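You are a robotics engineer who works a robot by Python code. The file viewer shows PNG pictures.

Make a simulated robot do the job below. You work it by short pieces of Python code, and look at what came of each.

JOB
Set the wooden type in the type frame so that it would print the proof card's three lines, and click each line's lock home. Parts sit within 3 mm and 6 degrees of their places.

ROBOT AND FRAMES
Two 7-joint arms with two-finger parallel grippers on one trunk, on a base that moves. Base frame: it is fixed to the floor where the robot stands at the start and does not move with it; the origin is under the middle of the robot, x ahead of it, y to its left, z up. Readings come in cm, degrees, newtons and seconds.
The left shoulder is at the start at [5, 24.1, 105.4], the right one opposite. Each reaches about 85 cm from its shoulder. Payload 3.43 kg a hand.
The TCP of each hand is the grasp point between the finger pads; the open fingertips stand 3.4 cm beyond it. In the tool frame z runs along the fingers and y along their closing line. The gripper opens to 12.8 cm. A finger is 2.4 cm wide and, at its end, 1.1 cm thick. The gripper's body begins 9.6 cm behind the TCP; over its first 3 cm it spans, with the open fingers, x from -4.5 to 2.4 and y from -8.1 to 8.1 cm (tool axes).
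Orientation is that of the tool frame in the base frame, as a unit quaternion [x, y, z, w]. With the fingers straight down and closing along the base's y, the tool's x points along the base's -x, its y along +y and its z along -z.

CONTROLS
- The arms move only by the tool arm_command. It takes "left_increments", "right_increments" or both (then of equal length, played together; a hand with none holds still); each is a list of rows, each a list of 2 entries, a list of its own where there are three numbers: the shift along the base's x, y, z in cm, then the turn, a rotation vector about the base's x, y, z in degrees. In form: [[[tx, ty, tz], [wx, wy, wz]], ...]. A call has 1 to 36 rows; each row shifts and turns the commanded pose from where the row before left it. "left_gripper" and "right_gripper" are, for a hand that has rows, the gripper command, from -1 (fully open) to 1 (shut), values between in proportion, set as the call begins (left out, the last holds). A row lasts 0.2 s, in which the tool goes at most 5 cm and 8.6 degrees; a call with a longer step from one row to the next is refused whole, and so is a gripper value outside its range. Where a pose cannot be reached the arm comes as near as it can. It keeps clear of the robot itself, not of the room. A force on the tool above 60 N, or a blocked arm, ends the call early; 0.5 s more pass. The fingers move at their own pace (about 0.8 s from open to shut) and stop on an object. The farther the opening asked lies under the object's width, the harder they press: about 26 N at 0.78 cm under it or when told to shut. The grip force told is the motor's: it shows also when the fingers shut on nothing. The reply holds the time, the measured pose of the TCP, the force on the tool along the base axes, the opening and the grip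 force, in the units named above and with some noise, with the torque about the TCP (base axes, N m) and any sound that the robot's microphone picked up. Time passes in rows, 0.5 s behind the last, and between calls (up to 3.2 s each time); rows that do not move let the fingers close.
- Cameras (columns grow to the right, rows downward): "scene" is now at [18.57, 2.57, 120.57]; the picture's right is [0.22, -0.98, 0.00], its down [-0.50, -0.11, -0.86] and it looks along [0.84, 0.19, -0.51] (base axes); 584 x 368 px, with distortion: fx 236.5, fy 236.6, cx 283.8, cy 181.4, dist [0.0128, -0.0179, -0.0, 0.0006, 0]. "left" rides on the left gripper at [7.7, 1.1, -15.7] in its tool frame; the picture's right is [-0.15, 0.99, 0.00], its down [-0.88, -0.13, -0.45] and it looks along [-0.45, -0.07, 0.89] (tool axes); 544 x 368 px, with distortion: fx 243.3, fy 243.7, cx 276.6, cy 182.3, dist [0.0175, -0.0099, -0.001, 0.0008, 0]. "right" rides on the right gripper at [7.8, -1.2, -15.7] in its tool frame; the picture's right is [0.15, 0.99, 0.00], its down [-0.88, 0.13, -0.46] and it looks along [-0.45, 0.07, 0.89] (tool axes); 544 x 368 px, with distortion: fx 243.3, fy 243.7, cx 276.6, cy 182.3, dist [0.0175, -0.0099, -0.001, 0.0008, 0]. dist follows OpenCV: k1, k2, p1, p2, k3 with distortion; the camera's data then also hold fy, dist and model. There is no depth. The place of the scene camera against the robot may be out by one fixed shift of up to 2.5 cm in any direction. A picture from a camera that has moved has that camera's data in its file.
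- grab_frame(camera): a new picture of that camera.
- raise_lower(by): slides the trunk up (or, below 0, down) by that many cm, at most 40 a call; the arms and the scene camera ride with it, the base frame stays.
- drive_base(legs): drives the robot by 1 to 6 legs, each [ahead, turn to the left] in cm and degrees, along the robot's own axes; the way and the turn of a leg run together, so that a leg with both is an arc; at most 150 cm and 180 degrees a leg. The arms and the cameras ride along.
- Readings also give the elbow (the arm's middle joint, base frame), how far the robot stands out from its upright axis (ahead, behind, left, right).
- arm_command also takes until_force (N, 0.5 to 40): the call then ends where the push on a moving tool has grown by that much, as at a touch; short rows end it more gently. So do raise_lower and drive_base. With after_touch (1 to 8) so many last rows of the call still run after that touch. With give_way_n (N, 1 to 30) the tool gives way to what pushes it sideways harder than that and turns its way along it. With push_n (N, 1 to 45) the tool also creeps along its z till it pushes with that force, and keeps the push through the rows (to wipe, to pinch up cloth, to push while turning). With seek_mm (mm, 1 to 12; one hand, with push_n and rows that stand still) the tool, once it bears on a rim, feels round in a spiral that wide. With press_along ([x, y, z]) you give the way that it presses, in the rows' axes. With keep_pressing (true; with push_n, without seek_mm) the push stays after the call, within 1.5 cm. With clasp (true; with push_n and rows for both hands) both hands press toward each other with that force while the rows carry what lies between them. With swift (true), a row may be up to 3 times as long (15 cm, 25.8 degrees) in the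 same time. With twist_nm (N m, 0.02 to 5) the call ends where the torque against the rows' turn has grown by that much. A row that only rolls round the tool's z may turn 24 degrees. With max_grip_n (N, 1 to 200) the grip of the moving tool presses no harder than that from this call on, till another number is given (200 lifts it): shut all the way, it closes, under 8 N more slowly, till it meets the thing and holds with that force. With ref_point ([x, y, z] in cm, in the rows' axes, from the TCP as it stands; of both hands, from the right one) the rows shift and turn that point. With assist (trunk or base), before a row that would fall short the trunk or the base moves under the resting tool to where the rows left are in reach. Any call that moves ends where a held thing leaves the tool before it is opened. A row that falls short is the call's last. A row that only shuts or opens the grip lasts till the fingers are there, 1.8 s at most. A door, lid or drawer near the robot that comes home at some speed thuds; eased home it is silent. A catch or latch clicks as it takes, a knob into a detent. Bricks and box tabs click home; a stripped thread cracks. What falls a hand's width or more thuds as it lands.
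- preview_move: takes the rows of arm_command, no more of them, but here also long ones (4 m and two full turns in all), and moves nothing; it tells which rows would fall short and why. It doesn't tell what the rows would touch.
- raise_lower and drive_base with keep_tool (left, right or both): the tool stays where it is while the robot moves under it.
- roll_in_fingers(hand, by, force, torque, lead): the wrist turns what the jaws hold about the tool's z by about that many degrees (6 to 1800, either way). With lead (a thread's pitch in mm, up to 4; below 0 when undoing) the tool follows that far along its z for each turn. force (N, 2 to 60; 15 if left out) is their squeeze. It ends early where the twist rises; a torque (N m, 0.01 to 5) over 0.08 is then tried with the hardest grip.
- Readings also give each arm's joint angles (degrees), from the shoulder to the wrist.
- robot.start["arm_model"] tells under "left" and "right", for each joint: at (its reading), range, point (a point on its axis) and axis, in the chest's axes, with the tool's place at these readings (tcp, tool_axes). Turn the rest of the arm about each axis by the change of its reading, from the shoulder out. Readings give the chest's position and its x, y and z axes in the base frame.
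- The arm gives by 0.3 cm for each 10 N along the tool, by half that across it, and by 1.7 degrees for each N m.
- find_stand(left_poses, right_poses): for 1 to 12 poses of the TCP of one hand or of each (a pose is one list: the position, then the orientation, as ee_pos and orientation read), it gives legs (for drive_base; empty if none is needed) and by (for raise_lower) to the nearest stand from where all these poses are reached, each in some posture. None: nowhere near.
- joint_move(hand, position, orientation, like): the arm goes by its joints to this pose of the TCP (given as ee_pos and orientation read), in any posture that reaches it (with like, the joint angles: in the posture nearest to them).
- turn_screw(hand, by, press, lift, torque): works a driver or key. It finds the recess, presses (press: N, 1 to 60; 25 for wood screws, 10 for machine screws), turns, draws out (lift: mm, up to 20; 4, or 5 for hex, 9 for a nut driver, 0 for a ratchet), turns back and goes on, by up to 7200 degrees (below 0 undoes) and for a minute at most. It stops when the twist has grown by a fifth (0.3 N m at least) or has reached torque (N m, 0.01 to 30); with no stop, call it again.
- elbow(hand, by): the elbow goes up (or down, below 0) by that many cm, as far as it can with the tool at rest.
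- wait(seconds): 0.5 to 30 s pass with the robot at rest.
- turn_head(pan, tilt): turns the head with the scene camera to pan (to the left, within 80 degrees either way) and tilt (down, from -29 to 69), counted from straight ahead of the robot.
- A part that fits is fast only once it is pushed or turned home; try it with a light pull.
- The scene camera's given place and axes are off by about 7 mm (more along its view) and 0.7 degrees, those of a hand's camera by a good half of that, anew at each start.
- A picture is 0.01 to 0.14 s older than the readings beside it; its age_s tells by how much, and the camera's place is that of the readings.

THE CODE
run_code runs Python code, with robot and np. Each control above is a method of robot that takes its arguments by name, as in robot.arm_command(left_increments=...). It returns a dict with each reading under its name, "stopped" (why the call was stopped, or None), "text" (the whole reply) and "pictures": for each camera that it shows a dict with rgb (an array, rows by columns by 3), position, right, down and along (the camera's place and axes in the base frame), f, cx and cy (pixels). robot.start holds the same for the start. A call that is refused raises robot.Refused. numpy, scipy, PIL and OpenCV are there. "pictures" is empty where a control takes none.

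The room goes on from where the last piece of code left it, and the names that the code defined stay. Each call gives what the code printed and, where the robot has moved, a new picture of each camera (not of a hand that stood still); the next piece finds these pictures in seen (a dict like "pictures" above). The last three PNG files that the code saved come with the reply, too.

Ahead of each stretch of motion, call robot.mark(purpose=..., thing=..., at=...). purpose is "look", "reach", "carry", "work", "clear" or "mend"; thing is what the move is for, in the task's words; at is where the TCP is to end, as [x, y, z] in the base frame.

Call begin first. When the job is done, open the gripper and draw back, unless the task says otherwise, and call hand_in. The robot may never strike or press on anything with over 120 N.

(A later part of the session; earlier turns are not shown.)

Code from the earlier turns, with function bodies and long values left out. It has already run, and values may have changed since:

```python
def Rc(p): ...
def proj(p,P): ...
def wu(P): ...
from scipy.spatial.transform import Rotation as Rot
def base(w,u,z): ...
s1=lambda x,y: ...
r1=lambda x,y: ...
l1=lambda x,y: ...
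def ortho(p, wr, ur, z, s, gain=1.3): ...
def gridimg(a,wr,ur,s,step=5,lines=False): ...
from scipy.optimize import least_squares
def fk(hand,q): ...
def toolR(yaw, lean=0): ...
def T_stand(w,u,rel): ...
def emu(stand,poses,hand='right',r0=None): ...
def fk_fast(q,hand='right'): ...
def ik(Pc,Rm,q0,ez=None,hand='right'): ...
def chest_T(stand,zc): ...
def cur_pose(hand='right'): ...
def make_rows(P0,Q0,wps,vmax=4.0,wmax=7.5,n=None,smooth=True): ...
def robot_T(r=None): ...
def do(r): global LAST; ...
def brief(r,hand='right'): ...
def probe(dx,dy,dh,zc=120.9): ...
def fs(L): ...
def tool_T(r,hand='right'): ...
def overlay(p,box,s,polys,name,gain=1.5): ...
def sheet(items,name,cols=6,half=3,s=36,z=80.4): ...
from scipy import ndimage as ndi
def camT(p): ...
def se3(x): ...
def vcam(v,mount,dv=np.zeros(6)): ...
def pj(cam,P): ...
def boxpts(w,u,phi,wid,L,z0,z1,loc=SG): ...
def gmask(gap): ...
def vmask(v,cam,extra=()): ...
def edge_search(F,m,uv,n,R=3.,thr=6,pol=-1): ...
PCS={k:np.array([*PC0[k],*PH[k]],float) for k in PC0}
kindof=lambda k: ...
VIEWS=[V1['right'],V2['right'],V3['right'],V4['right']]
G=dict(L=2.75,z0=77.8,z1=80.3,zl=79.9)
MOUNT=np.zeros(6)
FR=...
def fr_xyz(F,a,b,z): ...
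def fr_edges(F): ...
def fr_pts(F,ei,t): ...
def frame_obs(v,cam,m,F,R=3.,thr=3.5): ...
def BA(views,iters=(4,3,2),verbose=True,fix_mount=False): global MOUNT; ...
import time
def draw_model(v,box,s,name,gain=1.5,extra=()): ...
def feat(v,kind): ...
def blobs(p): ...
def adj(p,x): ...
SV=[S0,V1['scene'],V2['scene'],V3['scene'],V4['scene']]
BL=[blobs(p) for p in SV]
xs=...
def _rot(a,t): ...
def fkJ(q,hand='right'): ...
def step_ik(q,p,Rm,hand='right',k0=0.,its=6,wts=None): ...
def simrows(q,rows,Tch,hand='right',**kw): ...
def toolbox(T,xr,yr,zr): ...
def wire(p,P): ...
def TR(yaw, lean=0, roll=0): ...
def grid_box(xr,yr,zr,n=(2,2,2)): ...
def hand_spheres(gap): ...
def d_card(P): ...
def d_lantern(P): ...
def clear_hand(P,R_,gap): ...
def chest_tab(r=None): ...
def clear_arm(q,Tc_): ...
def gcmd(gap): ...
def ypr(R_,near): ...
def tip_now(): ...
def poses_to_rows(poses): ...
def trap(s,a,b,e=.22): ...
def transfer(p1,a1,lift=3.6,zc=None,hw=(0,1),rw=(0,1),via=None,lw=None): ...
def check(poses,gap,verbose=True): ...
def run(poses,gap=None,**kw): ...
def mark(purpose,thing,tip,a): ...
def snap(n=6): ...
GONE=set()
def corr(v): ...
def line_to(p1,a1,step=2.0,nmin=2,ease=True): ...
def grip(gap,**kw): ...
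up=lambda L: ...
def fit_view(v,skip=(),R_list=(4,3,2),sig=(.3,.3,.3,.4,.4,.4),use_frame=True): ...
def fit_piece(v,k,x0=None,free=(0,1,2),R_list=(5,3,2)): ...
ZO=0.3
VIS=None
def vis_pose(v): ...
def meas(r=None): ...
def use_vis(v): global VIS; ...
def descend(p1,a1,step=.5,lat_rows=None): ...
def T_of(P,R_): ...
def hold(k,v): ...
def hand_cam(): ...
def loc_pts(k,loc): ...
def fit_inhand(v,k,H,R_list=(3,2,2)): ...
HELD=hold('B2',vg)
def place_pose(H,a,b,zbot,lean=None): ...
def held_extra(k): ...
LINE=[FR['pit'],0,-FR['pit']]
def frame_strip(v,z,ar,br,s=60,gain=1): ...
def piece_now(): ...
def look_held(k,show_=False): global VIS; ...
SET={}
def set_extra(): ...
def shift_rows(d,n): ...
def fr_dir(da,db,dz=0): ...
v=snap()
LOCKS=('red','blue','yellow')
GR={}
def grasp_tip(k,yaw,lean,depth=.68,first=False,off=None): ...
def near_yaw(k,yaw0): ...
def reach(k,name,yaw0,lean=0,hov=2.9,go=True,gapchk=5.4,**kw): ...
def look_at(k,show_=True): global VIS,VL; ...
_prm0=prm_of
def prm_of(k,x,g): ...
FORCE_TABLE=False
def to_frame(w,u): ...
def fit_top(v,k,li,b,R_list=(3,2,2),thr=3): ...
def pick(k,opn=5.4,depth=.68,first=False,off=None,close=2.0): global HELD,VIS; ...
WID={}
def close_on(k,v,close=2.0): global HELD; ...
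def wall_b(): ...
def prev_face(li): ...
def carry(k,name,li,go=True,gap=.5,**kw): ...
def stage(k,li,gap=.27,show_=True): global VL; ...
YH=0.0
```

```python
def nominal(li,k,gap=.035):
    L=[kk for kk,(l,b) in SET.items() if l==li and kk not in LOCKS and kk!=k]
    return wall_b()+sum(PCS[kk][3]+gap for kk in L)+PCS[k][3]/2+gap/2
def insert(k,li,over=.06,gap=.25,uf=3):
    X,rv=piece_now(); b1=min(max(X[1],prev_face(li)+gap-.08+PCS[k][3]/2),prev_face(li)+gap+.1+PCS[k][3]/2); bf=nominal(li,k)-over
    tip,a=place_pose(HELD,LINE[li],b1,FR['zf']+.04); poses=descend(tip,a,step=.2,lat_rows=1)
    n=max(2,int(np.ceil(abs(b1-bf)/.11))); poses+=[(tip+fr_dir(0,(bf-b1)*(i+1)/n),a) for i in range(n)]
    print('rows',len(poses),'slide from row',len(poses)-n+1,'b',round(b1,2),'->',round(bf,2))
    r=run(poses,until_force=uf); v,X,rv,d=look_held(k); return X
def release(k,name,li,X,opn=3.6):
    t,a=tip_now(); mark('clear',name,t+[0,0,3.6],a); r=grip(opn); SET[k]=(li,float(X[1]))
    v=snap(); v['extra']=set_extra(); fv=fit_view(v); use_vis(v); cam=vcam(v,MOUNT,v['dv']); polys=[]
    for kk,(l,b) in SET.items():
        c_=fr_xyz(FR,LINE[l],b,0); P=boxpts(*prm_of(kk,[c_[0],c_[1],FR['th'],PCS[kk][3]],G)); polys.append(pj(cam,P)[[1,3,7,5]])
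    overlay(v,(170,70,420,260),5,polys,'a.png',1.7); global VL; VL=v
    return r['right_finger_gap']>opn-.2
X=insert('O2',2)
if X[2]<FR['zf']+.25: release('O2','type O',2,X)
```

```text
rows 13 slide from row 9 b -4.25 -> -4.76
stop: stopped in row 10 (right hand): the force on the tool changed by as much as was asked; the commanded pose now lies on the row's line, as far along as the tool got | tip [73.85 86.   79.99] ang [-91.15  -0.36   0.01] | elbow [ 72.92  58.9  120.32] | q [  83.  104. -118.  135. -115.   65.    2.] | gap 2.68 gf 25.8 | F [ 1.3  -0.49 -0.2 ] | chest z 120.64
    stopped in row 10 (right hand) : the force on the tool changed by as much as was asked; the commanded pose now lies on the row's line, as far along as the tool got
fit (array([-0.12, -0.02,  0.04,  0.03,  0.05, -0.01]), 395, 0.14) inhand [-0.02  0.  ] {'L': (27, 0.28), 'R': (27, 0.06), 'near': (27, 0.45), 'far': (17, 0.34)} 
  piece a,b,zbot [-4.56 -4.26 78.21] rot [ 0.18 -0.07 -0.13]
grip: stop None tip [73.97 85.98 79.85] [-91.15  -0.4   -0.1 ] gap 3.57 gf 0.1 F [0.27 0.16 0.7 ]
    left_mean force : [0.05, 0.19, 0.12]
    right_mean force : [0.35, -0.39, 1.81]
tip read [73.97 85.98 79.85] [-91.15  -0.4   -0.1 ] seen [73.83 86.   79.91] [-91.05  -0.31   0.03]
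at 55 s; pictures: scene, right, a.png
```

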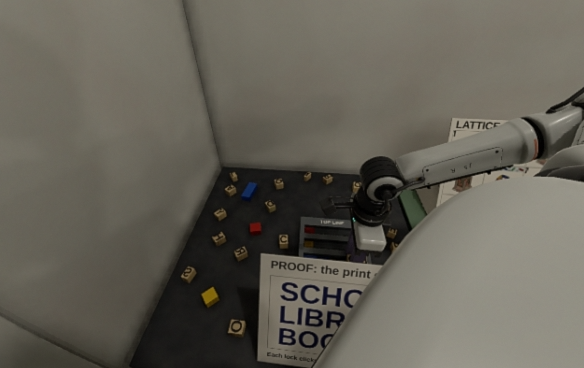

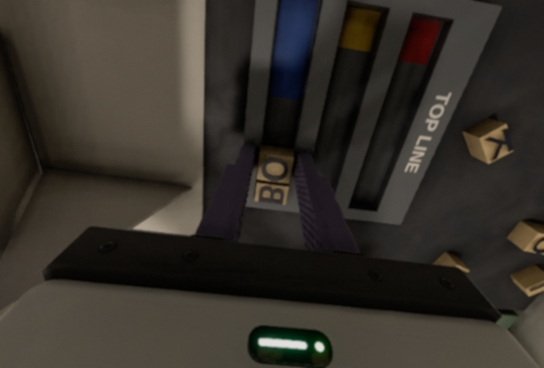

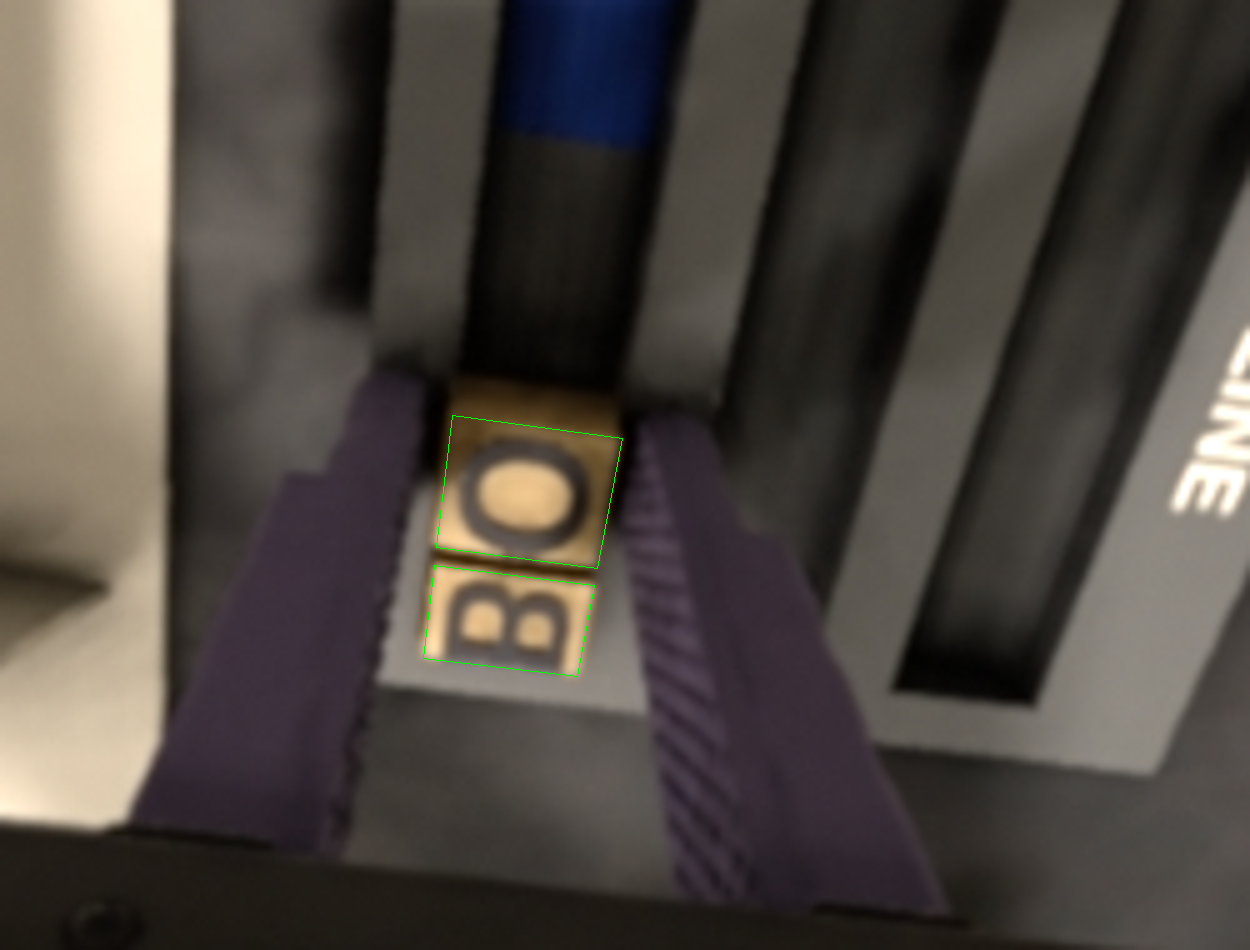

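```python
def insert(k,li,over=.06,gap=.25,uf=3.5,zup=.17):
    X,rv=piece_now(); b1=min(max(X[1],prev_face(li)+gap-.08+PCS[k][3]/2),prev_face(li)+gap+.1+PCS[k][3]/2); bf=nominal(li,k)-over
    tip,a=place_pose(HELD,LINE[li],b1,FR['zf']+zup); poses=descend(tip,a,step=.2,lat_rows=1)
    n=max(2,int(np.ceil(abs(b1-bf)/.14))); poses+=[(tip+fr_dir(0,(bf-b1)*(i+1)/n),a) for i in range(n)]
    print('rows',len(poses),'slide from row',len(poses)-n+1,'b',round(b1,2),'->',round(bf,2))
    r=run(poses,until_force=uf); v,X,rv,d=look_held(k); print('  nominal',round(nominal(li,k),2)); return X
if reach('O3','type O',-95): print(pick('O3'))
```

```text
17 rows {'wall': (2.6, 16), 'card': (2.8, 0), 'lant': (11.5, 16), 'awall': (4.0, 14), 'acard': (9.0, 0), 'alant': (3.7, 9), '-err': (-0.0, 16)} q_end [  84.   84. -113.   66.  -78.   63.  -52.] elbow [ 78.78  67.43 119.31] | every row is in reach
stop: None | tip [102.64  80.54  82.12] ang [-95.14   0.04   0.11] | elbow [ 78.33  66.13 119.5 ] | q [  82.   86. -104.   68.  -82.   69.  -50.] | gap 3.57 gf 0.1 | F [-0.61  0.67 -0.3 ] | chest z 120.48
tip read [102.64  80.54  82.12] [-95.14   0.04   0.11] seen [102.62  80.47  81.98] [-95.16  -0.11  -0.13]
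fit (array([ 0.  , -0.11, -0.05,  0.09,  0.11, -0.12]), 350, 0.15) | piece O3 [102.39  80.39  -4.54   2.4 ] (58, 0.13) was [102.41  80.36  -5.22   2.38]
stop: None | tip [102.41  80.52  79.49] ang [-95.14   0.04   0.11] | elbow [ 78.84  67.12 119.45] | q [  80.   84. -108.   66.  -79.   64.  -51.] | gap 5.4 gf 0.0 | F [1.03 0.56 0.  ] | chest z 120.9
tip read [102.41  80.52  79.49] [-95.14   0.04   0.11] seen [102.31  80.48  79.36] [-95.16  -0.01   0.13]
fit (array([-0.02,  0.  ,  0.09,  0.01, -0.  , -0.2 ]), 332, 0.11) | piece [102.38  80.37  -5.09   2.39] (85, 0.12) | want tip [102.41  80.54  79.23]
grip: stop None tip [102.4   80.52  79.48] [-94.67  -0.     0.  ] gap 2.68 gf 25.6 F [-0.18 -0.51  0.  ]
    left_mean force : [-0.04, 0.05, -0.11]
    right_mean force : [0.16, -0.05, 0.17]
held [-0.1   0.    5.28] inhand [-0.02  0.01] {'L': (28, 0.09), 'R': (24, 0.45), 'near': (28, -0.48), 'far': (26, -0.56)}
tip read [102.4   80.52  79.48] [-94.67  -0.     0.  ] seen [102.29  80.46  79.24] [-94.63  -0.01   0.05]
True
at 62 s; pictures: scene, right, a.png, b.png
```

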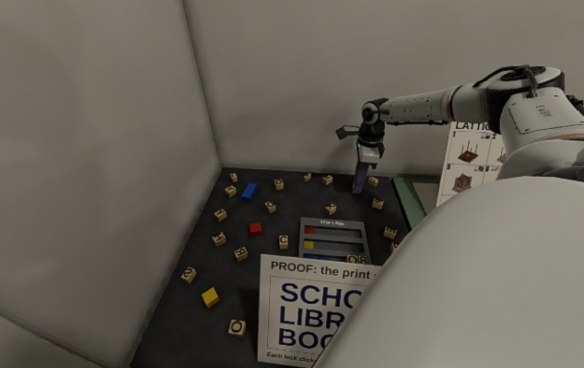

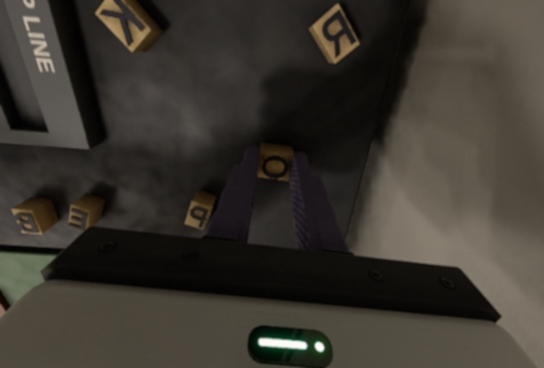

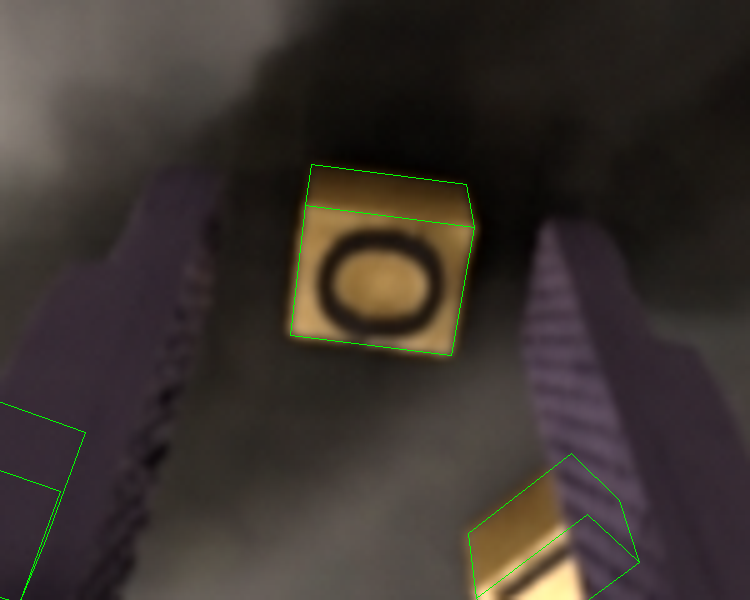

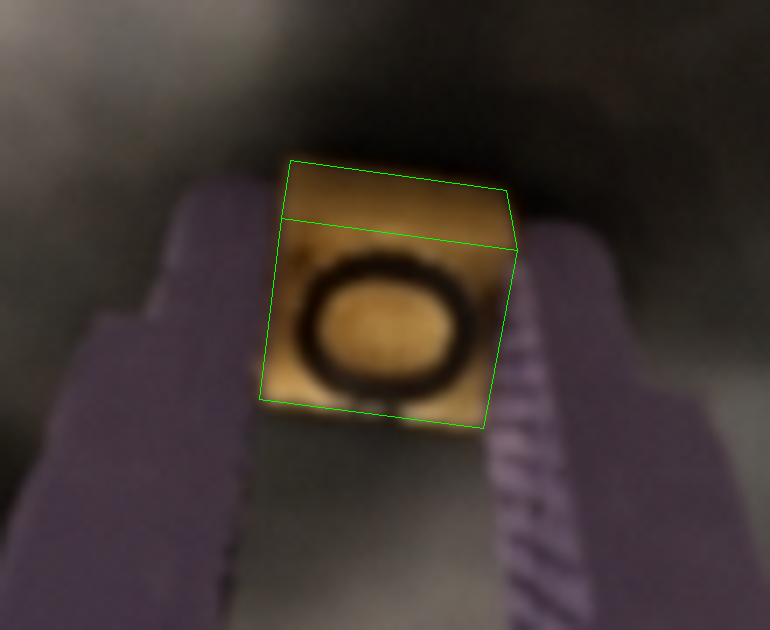

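```python
def close_on(k,v,close=2.0):
    global HELD
    r=grip(close); HELD=hold(k,v); GONE.add(k)
    vg=snap(); vg['extra']=held_extra(k)+set_extra(); fit_view(vg); use_vis(vg); HELD=hold(k,vg)
    d,side,polys=fit_inhand(vg,k,HELD); print('held',HELD[:3,3],'inhand',d,side); overlay(vg,(220,120,330,210),7,polys,'b.png',2.5)
    return 2.55<r['right_finger_gap']<2.9 and r['right_grasp_force']>10
HELD[2,3]-=.1
def set_piece(k,name,li,rel=True,**kw):
    if not carry(k,name,li,**kw): print('!! carry'); return
    if not stage(k,li,show_=False): print('!! stage'); return
    X=insert(k,li)
    if rel and X[2]<FR['zf']+.33 and abs(X[1]-nominal(li,k))<.22:
        repack(li,k,X[1]); release(k,name,li,X)
    else: print('!! not released'); look_held(k,True)
def repack(li,k,b):
    edge=b-PCS[k][3]/2
    for kk in [kk for kk,(l,_) in SET.items() if l==li][::-1]:
        bb=min(SET[kk][1],edge-PCS[kk][3]/2); SET[kk]=(li,bb); edge=bb-PCS[kk][3]/2
set_piece('O3','type O',2)
```

```text
17 rows {'wall': (2.8, 1), 'card': (3.2, 14), 'lant': (11.5, 0), 'awall': (4.2, 0), 'acard': (10.1, 16), 'alant': (4.3, 0), '-err': (-0.0, 16)} q_end [  81.   98. -109.  136. -111.   69.    6.] elbow [ 74.58  61.09 120.67] | every row is in reach
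stop: None | tip [73.93 88.95 82.42] ang [-91.26   0.18  -0.19] | elbow [ 74.26  60.73 120.13] | q [  84.   99. -112.  136. -110.   71.    6.] | gap 2.68 gf 25.2 | F [-0.12 -0.29  0.3 ] | chest z 120.7
fit (array([-0.14, -0.04,  0.05,  0.  , -0.01, -0.07]), 328, 0.16) inhand [ 0.07 -0.02] {'L': (28, 0.65), 'R': (28, 0.1), 'near': (28, -0.26), 'far': (9, -0.74)} 
  piece a,b,zbot [-4.64 -1.35 80.7 ] rot [-0.29  0.14 -0.42]
stop: None | tip [74.01 88.55 81.26] ang [-90.9   -0.21   0.08] | elbow [ 74.5   60.64 120.27] | q [  82.   99. -113.  135. -112.   68.    6.] | gap 2.68 gf 25.3 | F [-0.03  0.56 -0.1 ] | chest z 120.7
fit (array([-0.05,  0.11,  0.03, -0.1 ,  0.  ,  0.01]), 320, 0.17) inhand [ 0.06 -0.02] {'L': (28, 0.49), 'R': (28, 0.18), 'near': (28, -0.38), 'far': (14, -1.12)} 
  piece a,b,zbot [-4.49 -1.49 79.54] rot [ 0.08 -0.27  0.11]
rows 13 slide from row 8 b -1.51 -> -2.32
stop: None | tip [74.08 87.68 80.1 ] ang [-90.79  -0.21   0.08] | elbow [ 74.19  60.47 120.1 ] | q [  80.   99. -114.  134. -114.   65.    6.] | gap 2.68 gf 25.7 | F [-1.12 -0.21  0.3 ] | chest z 120.7
fit (array([-0.13,  0.11,  0.  ,  0.02,  0.07, -0.1 ]), 360, 0.17) inhand [-0.02 -0.01] {'L': (28, 0.46), 'R': (27, 0.22), 'near': (28, -0.76), 'far': (9, -1.99)} 
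  piece a,b,zbot [-4.47 -2.26 78.32] rot [ 0.25 -0.2   0.11]
  nominal -2.26
grip: stop None tip [74.09 87.67 80.1 ] [-90.79  -0.21   0.08] gap 3.61 gf 0.0 F [-0.77 -0.12  0.  ]
    left_mean force : [-0.2, -0.12, 0.23]
    right_mean force : [0.28, 0.17, -0.15]
tip read [74.09 87.67 80.1 ] [-90.79  -0.21   0.08] seen [73.97 87.81 80.1 ] [-90.81  -0.25   0.23]
at 71 s; pictures: scene, right, a.png
```

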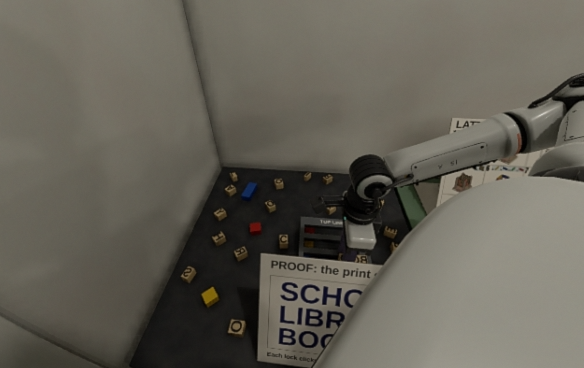

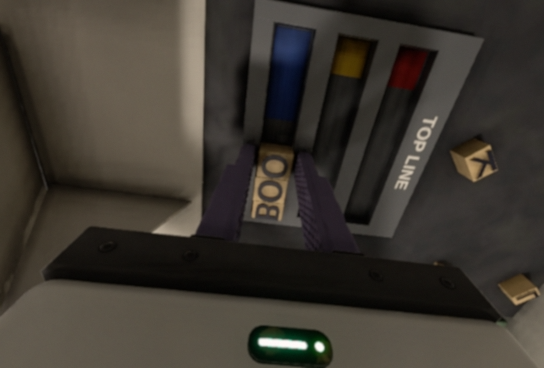

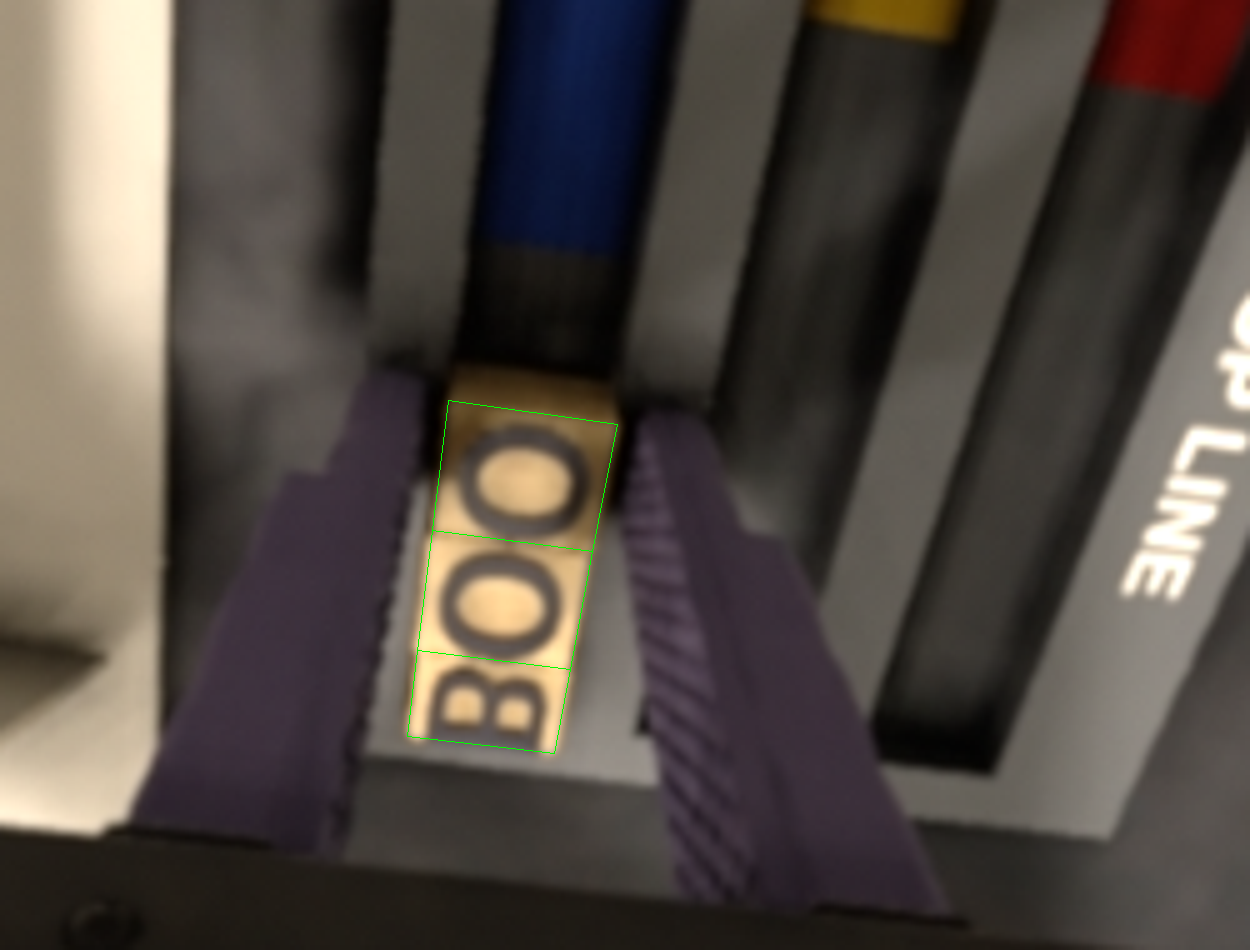

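```python
if reach('K','type K',42): print(pick('K'))
```

```text
23 rows {'wall': (14.0, 22), 'card': (3.0, 0), 'lant': (16.7, 22), 'awall': (14.7, 22), 'acard': (9.3, 0), 'alant': (4.6, 22), '-err': (-0.0, 22)} q_end [  81.   86. -106.   95.  -93.   64. -158.] elbow [ 78.18  66.21 119.52] | every row is in reach
stop: None | tip [91.92 89.63 82.23] ang [42.54  0.01 -0.23] | elbow [ 77.41  65.31 119.55] | q [  76.   89.  -96.   98.  -94.   70. -158.] | gap 3.61 gf 0.0 | F [-0.2  -0.22  0.  ] | chest z 120.34
tip read [91.92 89.63 82.23] [42.54  0.01 -0.23] seen [91.87 89.72 82.24] [42.48  0.14 -0.17]
fit (array([-0.05, -0.06,  0.15,  0.05, -0.  , -0.04]), 654, 0.17) | piece K [ 91.94  89.87 132.45   2.1 ] (53, 0.07) was [ 91.92  89.85 132.45   2.04]
stop: None | tip [91.7  89.49 79.33] ang [42.54  0.01 -0.23] | elbow [ 78.2   66.11 119.09] | q [  73.   87.  -98.   96.  -94.   65. -158.] | gap 5.4 gf 0.1 | F [ 0.26 -0.76  0.1 ] | chest z 120.34
tip read [91.7  89.49 79.33] [42.54  0.01 -0.23] seen [91.71 89.56 79.22] [42.45  0.14 -0.2 ]
fit (array([ 0.02,  0.03, -0.09,  0.09, -0.08, -0.12]), 563, 0.18) | piece [ 91.95  89.85 132.66   2.1 ] (72, 0.14) | want tip [91.69 89.64 79.23]
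grip: stop None tip [91.7  89.48 79.32] [42.54  0.01 -0.23] gap 2.69 gf 25.4 F [-0.33  0.69 -0.8 ]
    left_mean force : [-0.04, -0.19, 0.16]
    right_mean force : [0.37, -0.29, 0.19]
tip read [91.7  89.48 79.32] [42.54  0.01 -0.23] seen [91.7  89.57 79.16] [42.43  0.14 -0.22]
held [-0.37  0.    5.09] inhand [0.04 0.01] {'L': (24, 0.19), 'R': (25, -0.06), 'near': (28, -0.33), 'far': (7, -0.51)}
True
at 80 s; pictures: scene, right, a.png, b.png
```

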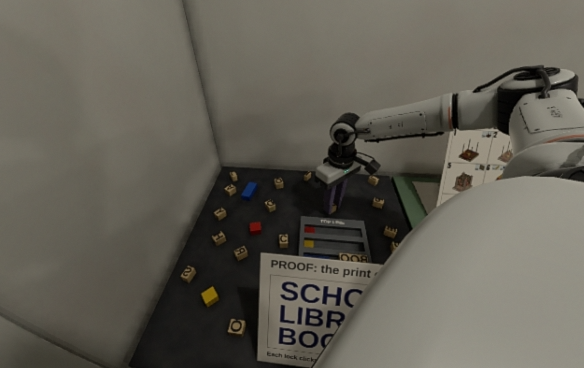

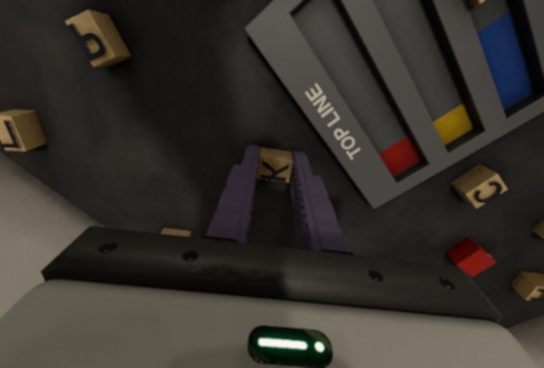

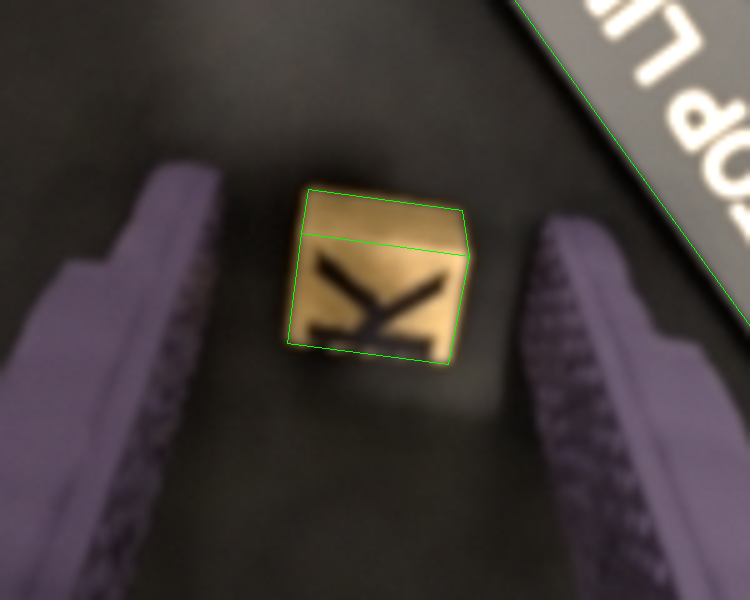

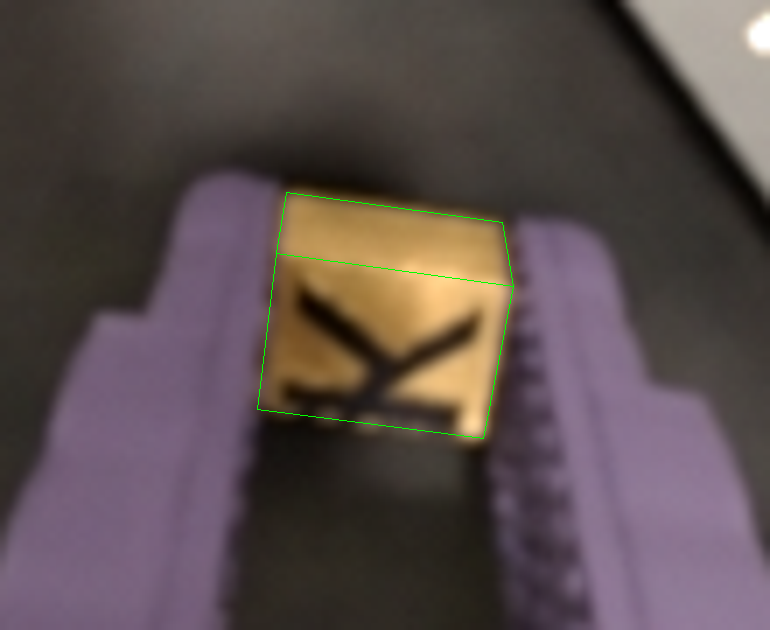

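```python
PCS['K'][3]=2.09; PCS['O2'][3]=PCS['O3'][3]=2.41
set_piece('K','type K',2)
```

```text
23 rows {'wall': (14.0, 1), 'card': (3.2, 22), 'lant': (16.7, 1), 'awall': (14.8, 0), 'acard': (10.0, 22), 'alant': (4.2, 0), '-err': (-0.0, 22)} q_end [  73.   94. -101.  135. -109.   70.    9.] elbow [ 76.12  62.8  120.06] | every row is in reach
stop: None | tip [73.96 90.82 82.29] ang [-90.79   0.15   0.07] | elbow [ 76.09  62.87 120.17] | q [  67.   94.  -94.  135. -109.   70.    9.] | gap 2.69 gf 25.9 | F [-1.01  0.22  0.5 ] | chest z 120.1
fit (array([-0.19,  0.21, -0.06, -0.5 , -0.3 , -0.22]), 235, 0.26) inhand [ 0.05 -0.  ] {'L': (24, 0.4), 'R': (25, 0.14), 'near': (28, -0.24), 'far': (0, None)} 
  piece a,b,zbot [-4.58  0.5  80.52] rot [-0.46 -0.34  0.02]
stop: None | tip [74.2  90.55 81.26] ang [-90.75  -0.29  -0.14] | elbow [ 76.03  63.07 120.04] | q [  66.   94.  -96.  134. -110.   68.    9.] | gap 2.69 gf 25.3 | F [0.  0.  0.4] | chest z 120.1
fit (array([-0.07,  0.11, -0.16, -0.14, -0.22, -0.13]), 182, 0.21) inhand [ 0.05 -0.  ] {'L': (24, 0.37), 'R': (25, 0.14), 'near': (28, -0.33), 'far': (5, -1.44)} 
  piece a,b,zbot [-4.52  0.23 79.4 ] rot [ 0.33 -0.25  0.13]
rows 9 slide from row 8 b 0.23 -> -0.03
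stop: None | tip [74.12 90.4  80.25] ang [-91.15  -0.34  -0.61] | elbow [ 76.08  63.06 120.08] | q [  65.   94.  -96.  133. -111.   66.    9.] | gap 2.69 gf 25.6 | F [ 0.36 -0.05  0.7 ] | chest z 120.09
fit (array([ 0.03,  0.18, -0.17, -0.08,  0.05, -0.09]), 212, 0.17) inhand [-0.05 -0.  ] {'L': (24, 0.29), 'R': (25, 0.16), 'near': (28, -0.98), 'far': (12, -1.44)} 
  piece a,b,zbot [-4.53  0.05 78.5 ] rot [ 0.33  0.53 -0.3 ]
  nominal 0.03
grip: stop None tip [74.1  90.38 80.24] [-91.15  -0.24  -0.65] gap 3.6 gf 0.0 F [ 0.72 -0.24  0.3 ]
    left_mean force : [0.02, 0.02, -0.01]
    right_mean force : [0.2, -0.12, 0.16]
tip read [74.1  90.38 80.24] [-91.15  -0.24  -0.65] seen [73.94 90.34 80.18] [-91.25  -0.14  -0.58]
at 89 s; pictures: scene, right, a.png
```

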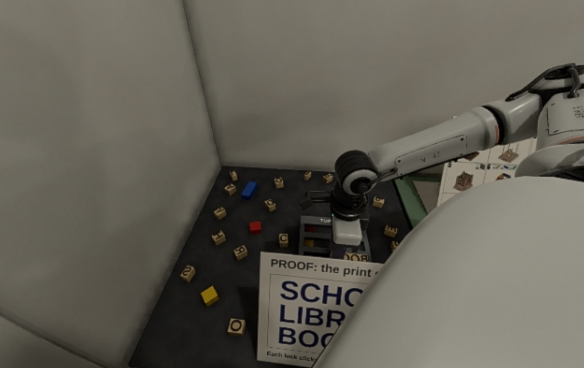

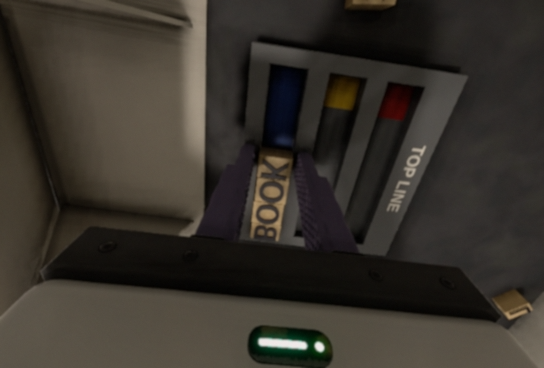

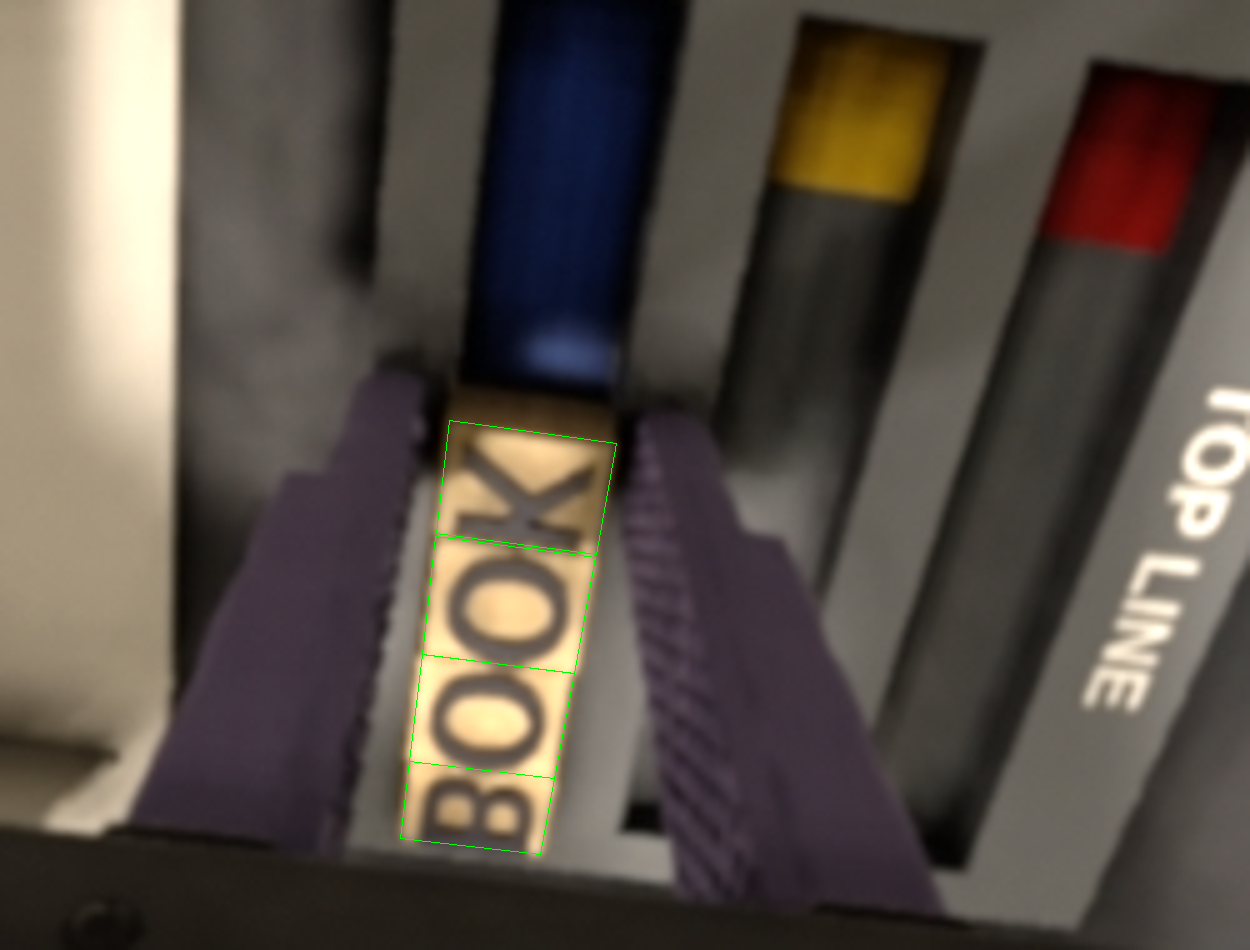

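```python
heads=[0.1,26.5,26.5,26.4,5.8]
def adj2(p,x,h):
    q=adj(p,x[:6]); q['position']=q['position']+Rot.from_euler('z',h,degrees=True).apply(x[6:9]); return q
P0s={'B2':(92.85,101.45)}
names=[k for k in PCS if k not in('red','blue','yellow')]
P3=np.array([base(*(P0s.get(k,PCS[k][:2])),78.65) for k in names])
xs2=np.r_[xs,0,0,0]; xs2[:3]=0; xs2[6:]=Rot.from_euler('z',-20,degrees=True).apply(Rc(SV[3])@xs[:3])
for thr in (6,4,2.5,2):
    pairs=[]
    for p,C,h in zip(SV,BL,heads):
        uv=proj(adj2(p,xs2,h),P3); d=np.linalg.norm(uv[:,None]-C[None],axis=2); j=d.argmin(1); ok=d.min(1)<thr; pairs.append((P3[ok],C[j[ok]]))
    f=lambda x:np.r_[np.concatenate([(proj(adj2(p,x,h),a)-b).ravel() for p,(a,b),h in zip(SV,pairs,heads) if len(a)]),x[:3]/1.0,x[3:6]/1.5,x[6:]/4]
    s_=least_squares(f,xs2,loss='soft_l1',f_scale=.6); xs2=s_.x
print(xs2,[len(a) for a,b in pairs],np.median(np.abs(s_.fun)))
lines=[]
for p,h in zip(SV,heads):
    q=adj2(p,xs2,h); o=wu(q['position']); g=ndi.gaussian_filter(p['rgb'].astype(float).mean(2),.7)
    b0_=np.arctan2(131-o[1],112-o[0]); bs=b0_+np.radians(np.arange(-3,3,.05)); Rr=np.hypot(131-o[1],112-o[0]); prof=np.zeros(len(bs)); n=0
    for z in np.arange(82,112,1.):
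        uv=proj(q,np.array([base(o[0]+Rr*np.cos(b),o[1]+Rr*np.sin(b),z) for b in bs]))
        if uv[:,1].min()<2: continue
        pr=ndi.map_coordinates(g,[uv[:,1],uv[:,0]],order=1)
        if pr.min()>40: prof+=pr; n+=1
    if n<4: print('skip'); continue
    c2=np.gradient(np.gradient(ndi.gaussian_filter1d(prof/n,4))); i=15+c2[15:-15].argmax(); print(o,np.degrees(bs[i]),np.degrees(bs[prof.argmin()]),n); lines.append((o[:2],bs[i]))
A_=np.array([[-np.sin(b),np.cos(b)] for o,b in lines]); c_=np.array([a@o for a,(o,b) in zip(A_,lines)]); X=np.linalg.lstsq(A_,c_,rcond=None)[0]; print('corner',X,A_@X-c_)
# table's back and left edges from the hand views
for vi,vv in enumerate(VIEWS):
    cam=vcam(vv,MOUNT,vv['dv']); m=gmask(vv['gap']); g=vv['rgb'].mean(2); out=[]
    for nm,ts,mk in (('back',np.arange(70,128,2.),lambda t,s:np.c_[111+s,t+0*s,G['z0']+0*s]),('left',np.arange(52,110,2.),lambda t,s:np.c_[t+0*s,130+s,G['z0']+0*s])):
        L=[]
        for t in ts:
            s=np.arange(-2,2,.05); P=mk(t,s); uv=pj(cam,P)
            if ((P-cam[1])@cam[0])[:,2].min()<4 or uv.min()<2 or uv[:,0].max()>541 or uv[:,1].max()>365 or m[uv[:,1].astype(int),uv[:,0].astype(int)].any(): continue
            pr=np.gradient(ndi.map_coordinates(g,[uv[:,1],uv[:,0]],order=3)); 
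            if pr.max()>1: L.append((t,s[pr.argmax()]))
        if len(L)>2: L=np.array(L); out.append((nm,round(L[:,0].mean()),round(np.median(L[:,1]),2),len(L)))
    print(vi,out)
```

```text
[-0.42  0.54 -1.28  0.62  0.35  0.99  0.52  0.62 -0.91] [8, 16, 15, 14, 19] 0.2793239405432928
[  9.22  15.41 119.86] 48.107888997506336 48.107888997506336 30
skip
[ 26.21  66.88 133.4 ] 36.52455380373992 36.52455380373992 30
[ 33.38  93.19 133.39] 25.384161568630013 25.434161568630014 30
[ 41.9   99.24 133.39] 24.123884924876098 24.073884924876097 30
corner [112.84 130.97] [ 0.03 -0.06  0.07 -0.04]
0 [('back', 103, np.float64(-0.17), 6)]
1 [('back', 79, np.float64(-0.35), 10)]
2 [('back', 100, np.float64(0.05), 13), ('left', 75, np.float64(-0.15), 10)]
3 [('back', 87, np.float64(0.85), 15), ('left', 59, np.float64(0.0), 8)]
4 [('back', 119, np.float64(0.23), 8)]
5 [('back', 119, np.float64(0.13), 8)]
6 []
7 [('back', 121, np.float64(0.15), 4)]
8 [('back', 110, np.float64(0.0), 3)]
9 []
10 [('back', 86, np.float64(0.85), 7)]
11 [('back', 86, np.float64(1.25), 7)]
12 [('back', 77, np.float64(-0.37), 6)]
13 [('back', 78, np.float64(-0.35), 3)]
at 89 s; pictures: none, as the robot has not moved
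```

```python
def dwall(X): return np.minimum(111.9+.016*(X[:,1]-74)-X[:,0],131.0+.016*(112.8-X[:,0])-X[:,1])
def clear_hand(P,R_,gap):
    S=hand_spheres(gap); X=S[:,:3]@R_.as_matrix().T+P
    return dict(wall=float((dwall(X)-S[:,3]).min()),card=float((d_card(X)-S[:,3]).min()),lant=float((d_lantern(X)-S[:,3]).min()))
def hand_spheres(gap):
    S=[np.c_[grid_box((-2.4,2.4),(-6.6,6.6),(-14.3,-9.6),(3,9,3)),np.zeros(81)],np.c_[grid_box((-4.5,-3),(-3,3),(-14.3,-9.6)),np.zeros(8)]]
    for sg in (1,-1): S.append(np.c_[grid_box((-1.3,1.3),(sg*gap/2,sg*(gap/2+1.8)),(-9.6,0),(2,2,5)),np.zeros(20)]); S.append(np.c_[grid_box((-1.2,1.2),(sg*gap/2,sg*(gap/2+1.1)),(1.7,3.4)),np.zeros(8)])
    S.append(np.array([(0,0,-15,3.7),(0,0,-18,3.8),(0,0,-23.6,5.5),(8.6,-1.3,-17.1,2.6),(5,-.7,-17.5,1.2)]))
    return np.vstack(S)
def feat(v,kind):
    a=v['rgb'].astype(float)
    if kind=='blue': return a[...,2]-0.7*a[...,0]
    if kind=='red': return a[...,0]-0.7*a[...,1]
    if kind=='grey': return (np.clip(a.min(2),0,255)/255)**1.3*255*1.9
    return a[...,0]*0.8+a[...,1]*0.3-0.35*a[...,2]
def fr_edges(F):
    E=[]; zt=F['zt']
    E+=[(F['af'],F['br'],F['af'],F['bl'],zt,(1,0),'grey'),(F['an'],F['br'],F['an'],F['bl'],zt,(-1,0),'grey'),(F['an'],F['bl'],F['af'],F['bl'],zt,(0,1),'grey'),(F['an'],F['br'],F['af'],F['br'],zt,(0,-1),'grey')]
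    for i,ac in enumerate((F['pit'],0,-F['pit'])):
        h=F['GW']/2; l=F['GL']/2
        E+=[(ac+h,-l,ac+h,l,zt,(-1,0),'grey'),(ac-h,-l,ac-h,l,zt,(1,0),'grey'),(ac-h,-l,ac+h,-l,zt,(0,1),'grey'),(ac-h,l,ac+h,l,zt,(0,-1),'grey')]
        E+=[(ac-h*.5,F['p%d'%i],ac+h*.5,F['p%d'%i],F['zf'],(0,-1),('red','wood','blue')[i])]
    return E
for vv in VIEWS:
    for k in [k for k in vv if k.startswith('F_')]: del vv[k]
_SET=dict(SET); FORCE_TABLE=True
keepB2=PCS['B2'].copy(); t0=time.time(); BA(VIEWS,(2,2)); FORCE_TABLE=False; print(time.time()-t0)
LINE=[FR['pit'],0,-FR['pit']]
for k in PCS: print(k,PCS[k],end='; ')
print()
SH=chest_tab()[:3,:3]@np.array([5,-24.1,0])+chest_tab()[:3,3]
def table(k,yaws,leans,roll=0):
    for yaw in yaws:
        out=[]
        for lam in leans:
            R_=TR(yaw,lam,roll); P=grasp_tip(k,yaw,lam)-3.4*R_.as_matrix()[:,2]; c_=clear_hand(P,R_,5.0); wr_=P-23.6*R_.as_matrix()[:,2]
            out.append(f"{lam}: {min(c_.values()):.1f}/{np.linalg.norm(wr_-SH):.1f}")
        print(k,round(yaw),'  '.join(out))
table('L1',[PCS['L1'][2]-90],[-14,-18,-20,-22,-25]); table('I',[PCS['I'][2]-90],[-14,-18,-22,-25,-28]); table('R2',[PCS['R2'][2]-90],[0,4,8,12,16]); table('A',[PCS['A'][2]-90],[0,6,10,14,18]); table('Y',[PCS['Y'][2]-90],[-8,-12,-15,-18]); table('S',[PCS['S'][2]-90],[-14,-18,-21,-24]);table('S',[PCS['S'][2]+90],[0,4,8,12]); table('H',[PCS['H'][2]-90],[0,-4,-8]);table('H',[PCS['H'][2]+90],[0,4]); table('O4',[PCS['O4'][2]-90,PCS['O4'][2]+90],[-10,-5,0,5,10]); table('O1',[PCS['O1'][2]-90,PCS['O1'][2]+90],[-20,-10,0,10,20])
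```

```text
n 8246 mad 0.11669993070718582 mount [ 0.07 -0.22 -0.12 -0.41  0.31  0.09] +- [0.04 0.12 0.22 0.06 0.08 0.12]
{'L': '2.78+-0.01', 'z0': '77.45+-0.25', 'z1': '79.55+-0.25', 'zl': '79.35+-0.25', 'bias': '0.34+-0.03'}
{'w': '78.46+-0.04', 'u': '89.95+-0.04', 'th': '-0.82+-0.13', 'GL': '15.76+-0.03', 'GW': '2.99+-0.01', 'pit': '4.52+-0.01', 'af': '8.79+-0.02', 'an': '-7.39+-0.02', 'bl': '8.98+-0.02', 'br': '-8.98+-0.02', 'zt': '79.27+-0.25', 'zf': '78.21+-0.25', 'p0': '5.03+-0.01', 'p1': '5.28+-0.01', 'p2': '1.18+-0.01'}
  dv [ 0.03 -0.01  0.02  0.02  0.   -0.02]
  dv [-0.02 -0.07 -0.05  0.01  0.05 -0.02]
  dv [ 0.08 -0.07  0.01  0.01 -0.03 -0.03]
  dv [-0.09  0.11 -0.03  0.05  0.05  0.01]
  dv [ 0.01 -0.04 -0.03  0.01 -0.06  0.58]
  dv [-0.03  0.09 -0.08 -0.07  0.17 -0.05]
  dv [-0.    0.05  0.02  0.09  0.1  -0.07]
  dv [ 0.03  0.02  0.12 -0.02  0.05 -0.03]
  dv [ 0.02 -0.06 -0.07 -0.05 -0.1  -0.02]
  dv [ 0.02 -0.08  0.06 -0.1  -0.14  0.03]
  dv [-0.01 -0.06 -0.02  0.11  0.01 -0.07]
  dv [-0.    0.04  0.11  0.08 -0.03 -0.15]
  dv [-0.05 -0.03  0.13  0.04  0.02  0.  ]
  dv [ 0.02  0.07 -0.11  0.06 -0.05 -0.1 ]
4.768465518951416
S [ 67.62 125.26 -17.29   1.79]; C [ 78.89 103.23 186.49   2.11]; H [ 78.28 120.91 -46.83   2.2 ]; O1 [ 57.49 110.93  85.45   2.27]; O2 [94.39 83.21 74.13  2.4 ]; O3 [102.42  80.4   -4.88   2.38]; O4 [102.   106.9   20.93   2.38]; L1 [ 106.15   74.35 -132.51    1.57]; L2 [104.46 123.41 214.69   1.64]; I [106.63  97.1  -30.73   1.11]; B1 [79.45 73.21 86.65  1.84]; B2 [ 93.31 102.29  58.06   1.88]; R1 [ 74.26 113.95 -54.05   1.92]; R2 [105.77  90.09 131.72   1.95]; A [ 97.33 122.69 145.24   2.29]; Y [ 86.84 123.1  -37.86   1.97]; K [ 91.93  89.87 132.61   2.04]; D [ 91.37 108.47  37.12   2.22]; P [95.4  74.93 70.15  1.79]; E [84.4  73.9  68.19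  1.69]; red [ 82.46 111.61  12.85   2.83]; yellow [ 62.99 118.44  40.52   2.74]; blue [ 97.46 116.29  78.29   6.72]; 
L1 -223 -14: -0.8/52.8  -18: 0.4/51.6  -20: 0.9/51.1  -22: 1.5/50.6  -25: 2.0/49.8
I -121 -14: -0.1/55.7  -18: 0.3/54.7  -22: 0.7/53.7  -25: 1.1/53.1  -28: 1.4/52.6
R2 42 0: 0.4/56.8  4: 1.1/55.3  8: 1.8/53.8  12: 2.4/52.4  16: 3.1/51.1
A 55 0: 3.1/63.4  6: 4.2/60.8  10: 5.0/59.1  14: 5.7/57.4  18: 5.7/55.9
Y -128 -8: 0.1/53.6  -12: 1.2/51.9  -15: 2.1/50.7  -18: 3.0/49.5
S -107 -14: -0.3/43.5  -18: 1.1/42.0  -21: 2.2/41.0  -24: 3.3/39.9
S 73 0: 1.4/48.6  4: 2.6/46.8  8: 3.5/45.1  12: 3.6/43.4
H -137 0: 0.9/50.3  -4: 1.9/48.6  -8: 2.9/46.9
H 43 0: 4.4/49.8  4: 5.0/48.1
O4 -69 -10: 2.4/58.5  -5: 2.9/58.5  0: 3.5/58.7  5: 3.9/59.0  10: 4.3/59.4
O4 111 -10: 4.2/59.3  -5: 3.7/58.9  0: 3.3/58.7  5: 2.7/58.5  10: 2.1/58.4
O1 -5 -20: 0.0/36.1  -10: 0.0/34.3  0: 0.3/33.4  10: 0.3/33.3  20: 0.4/34.1
O1 175 -20: 0.3/34.0  -10: 0.3/33.3  0: 0.2/33.4  10: 0.0/34.4  20: 0.0/36.3
at 89 s; pictures: none, as the robot has not moved
```

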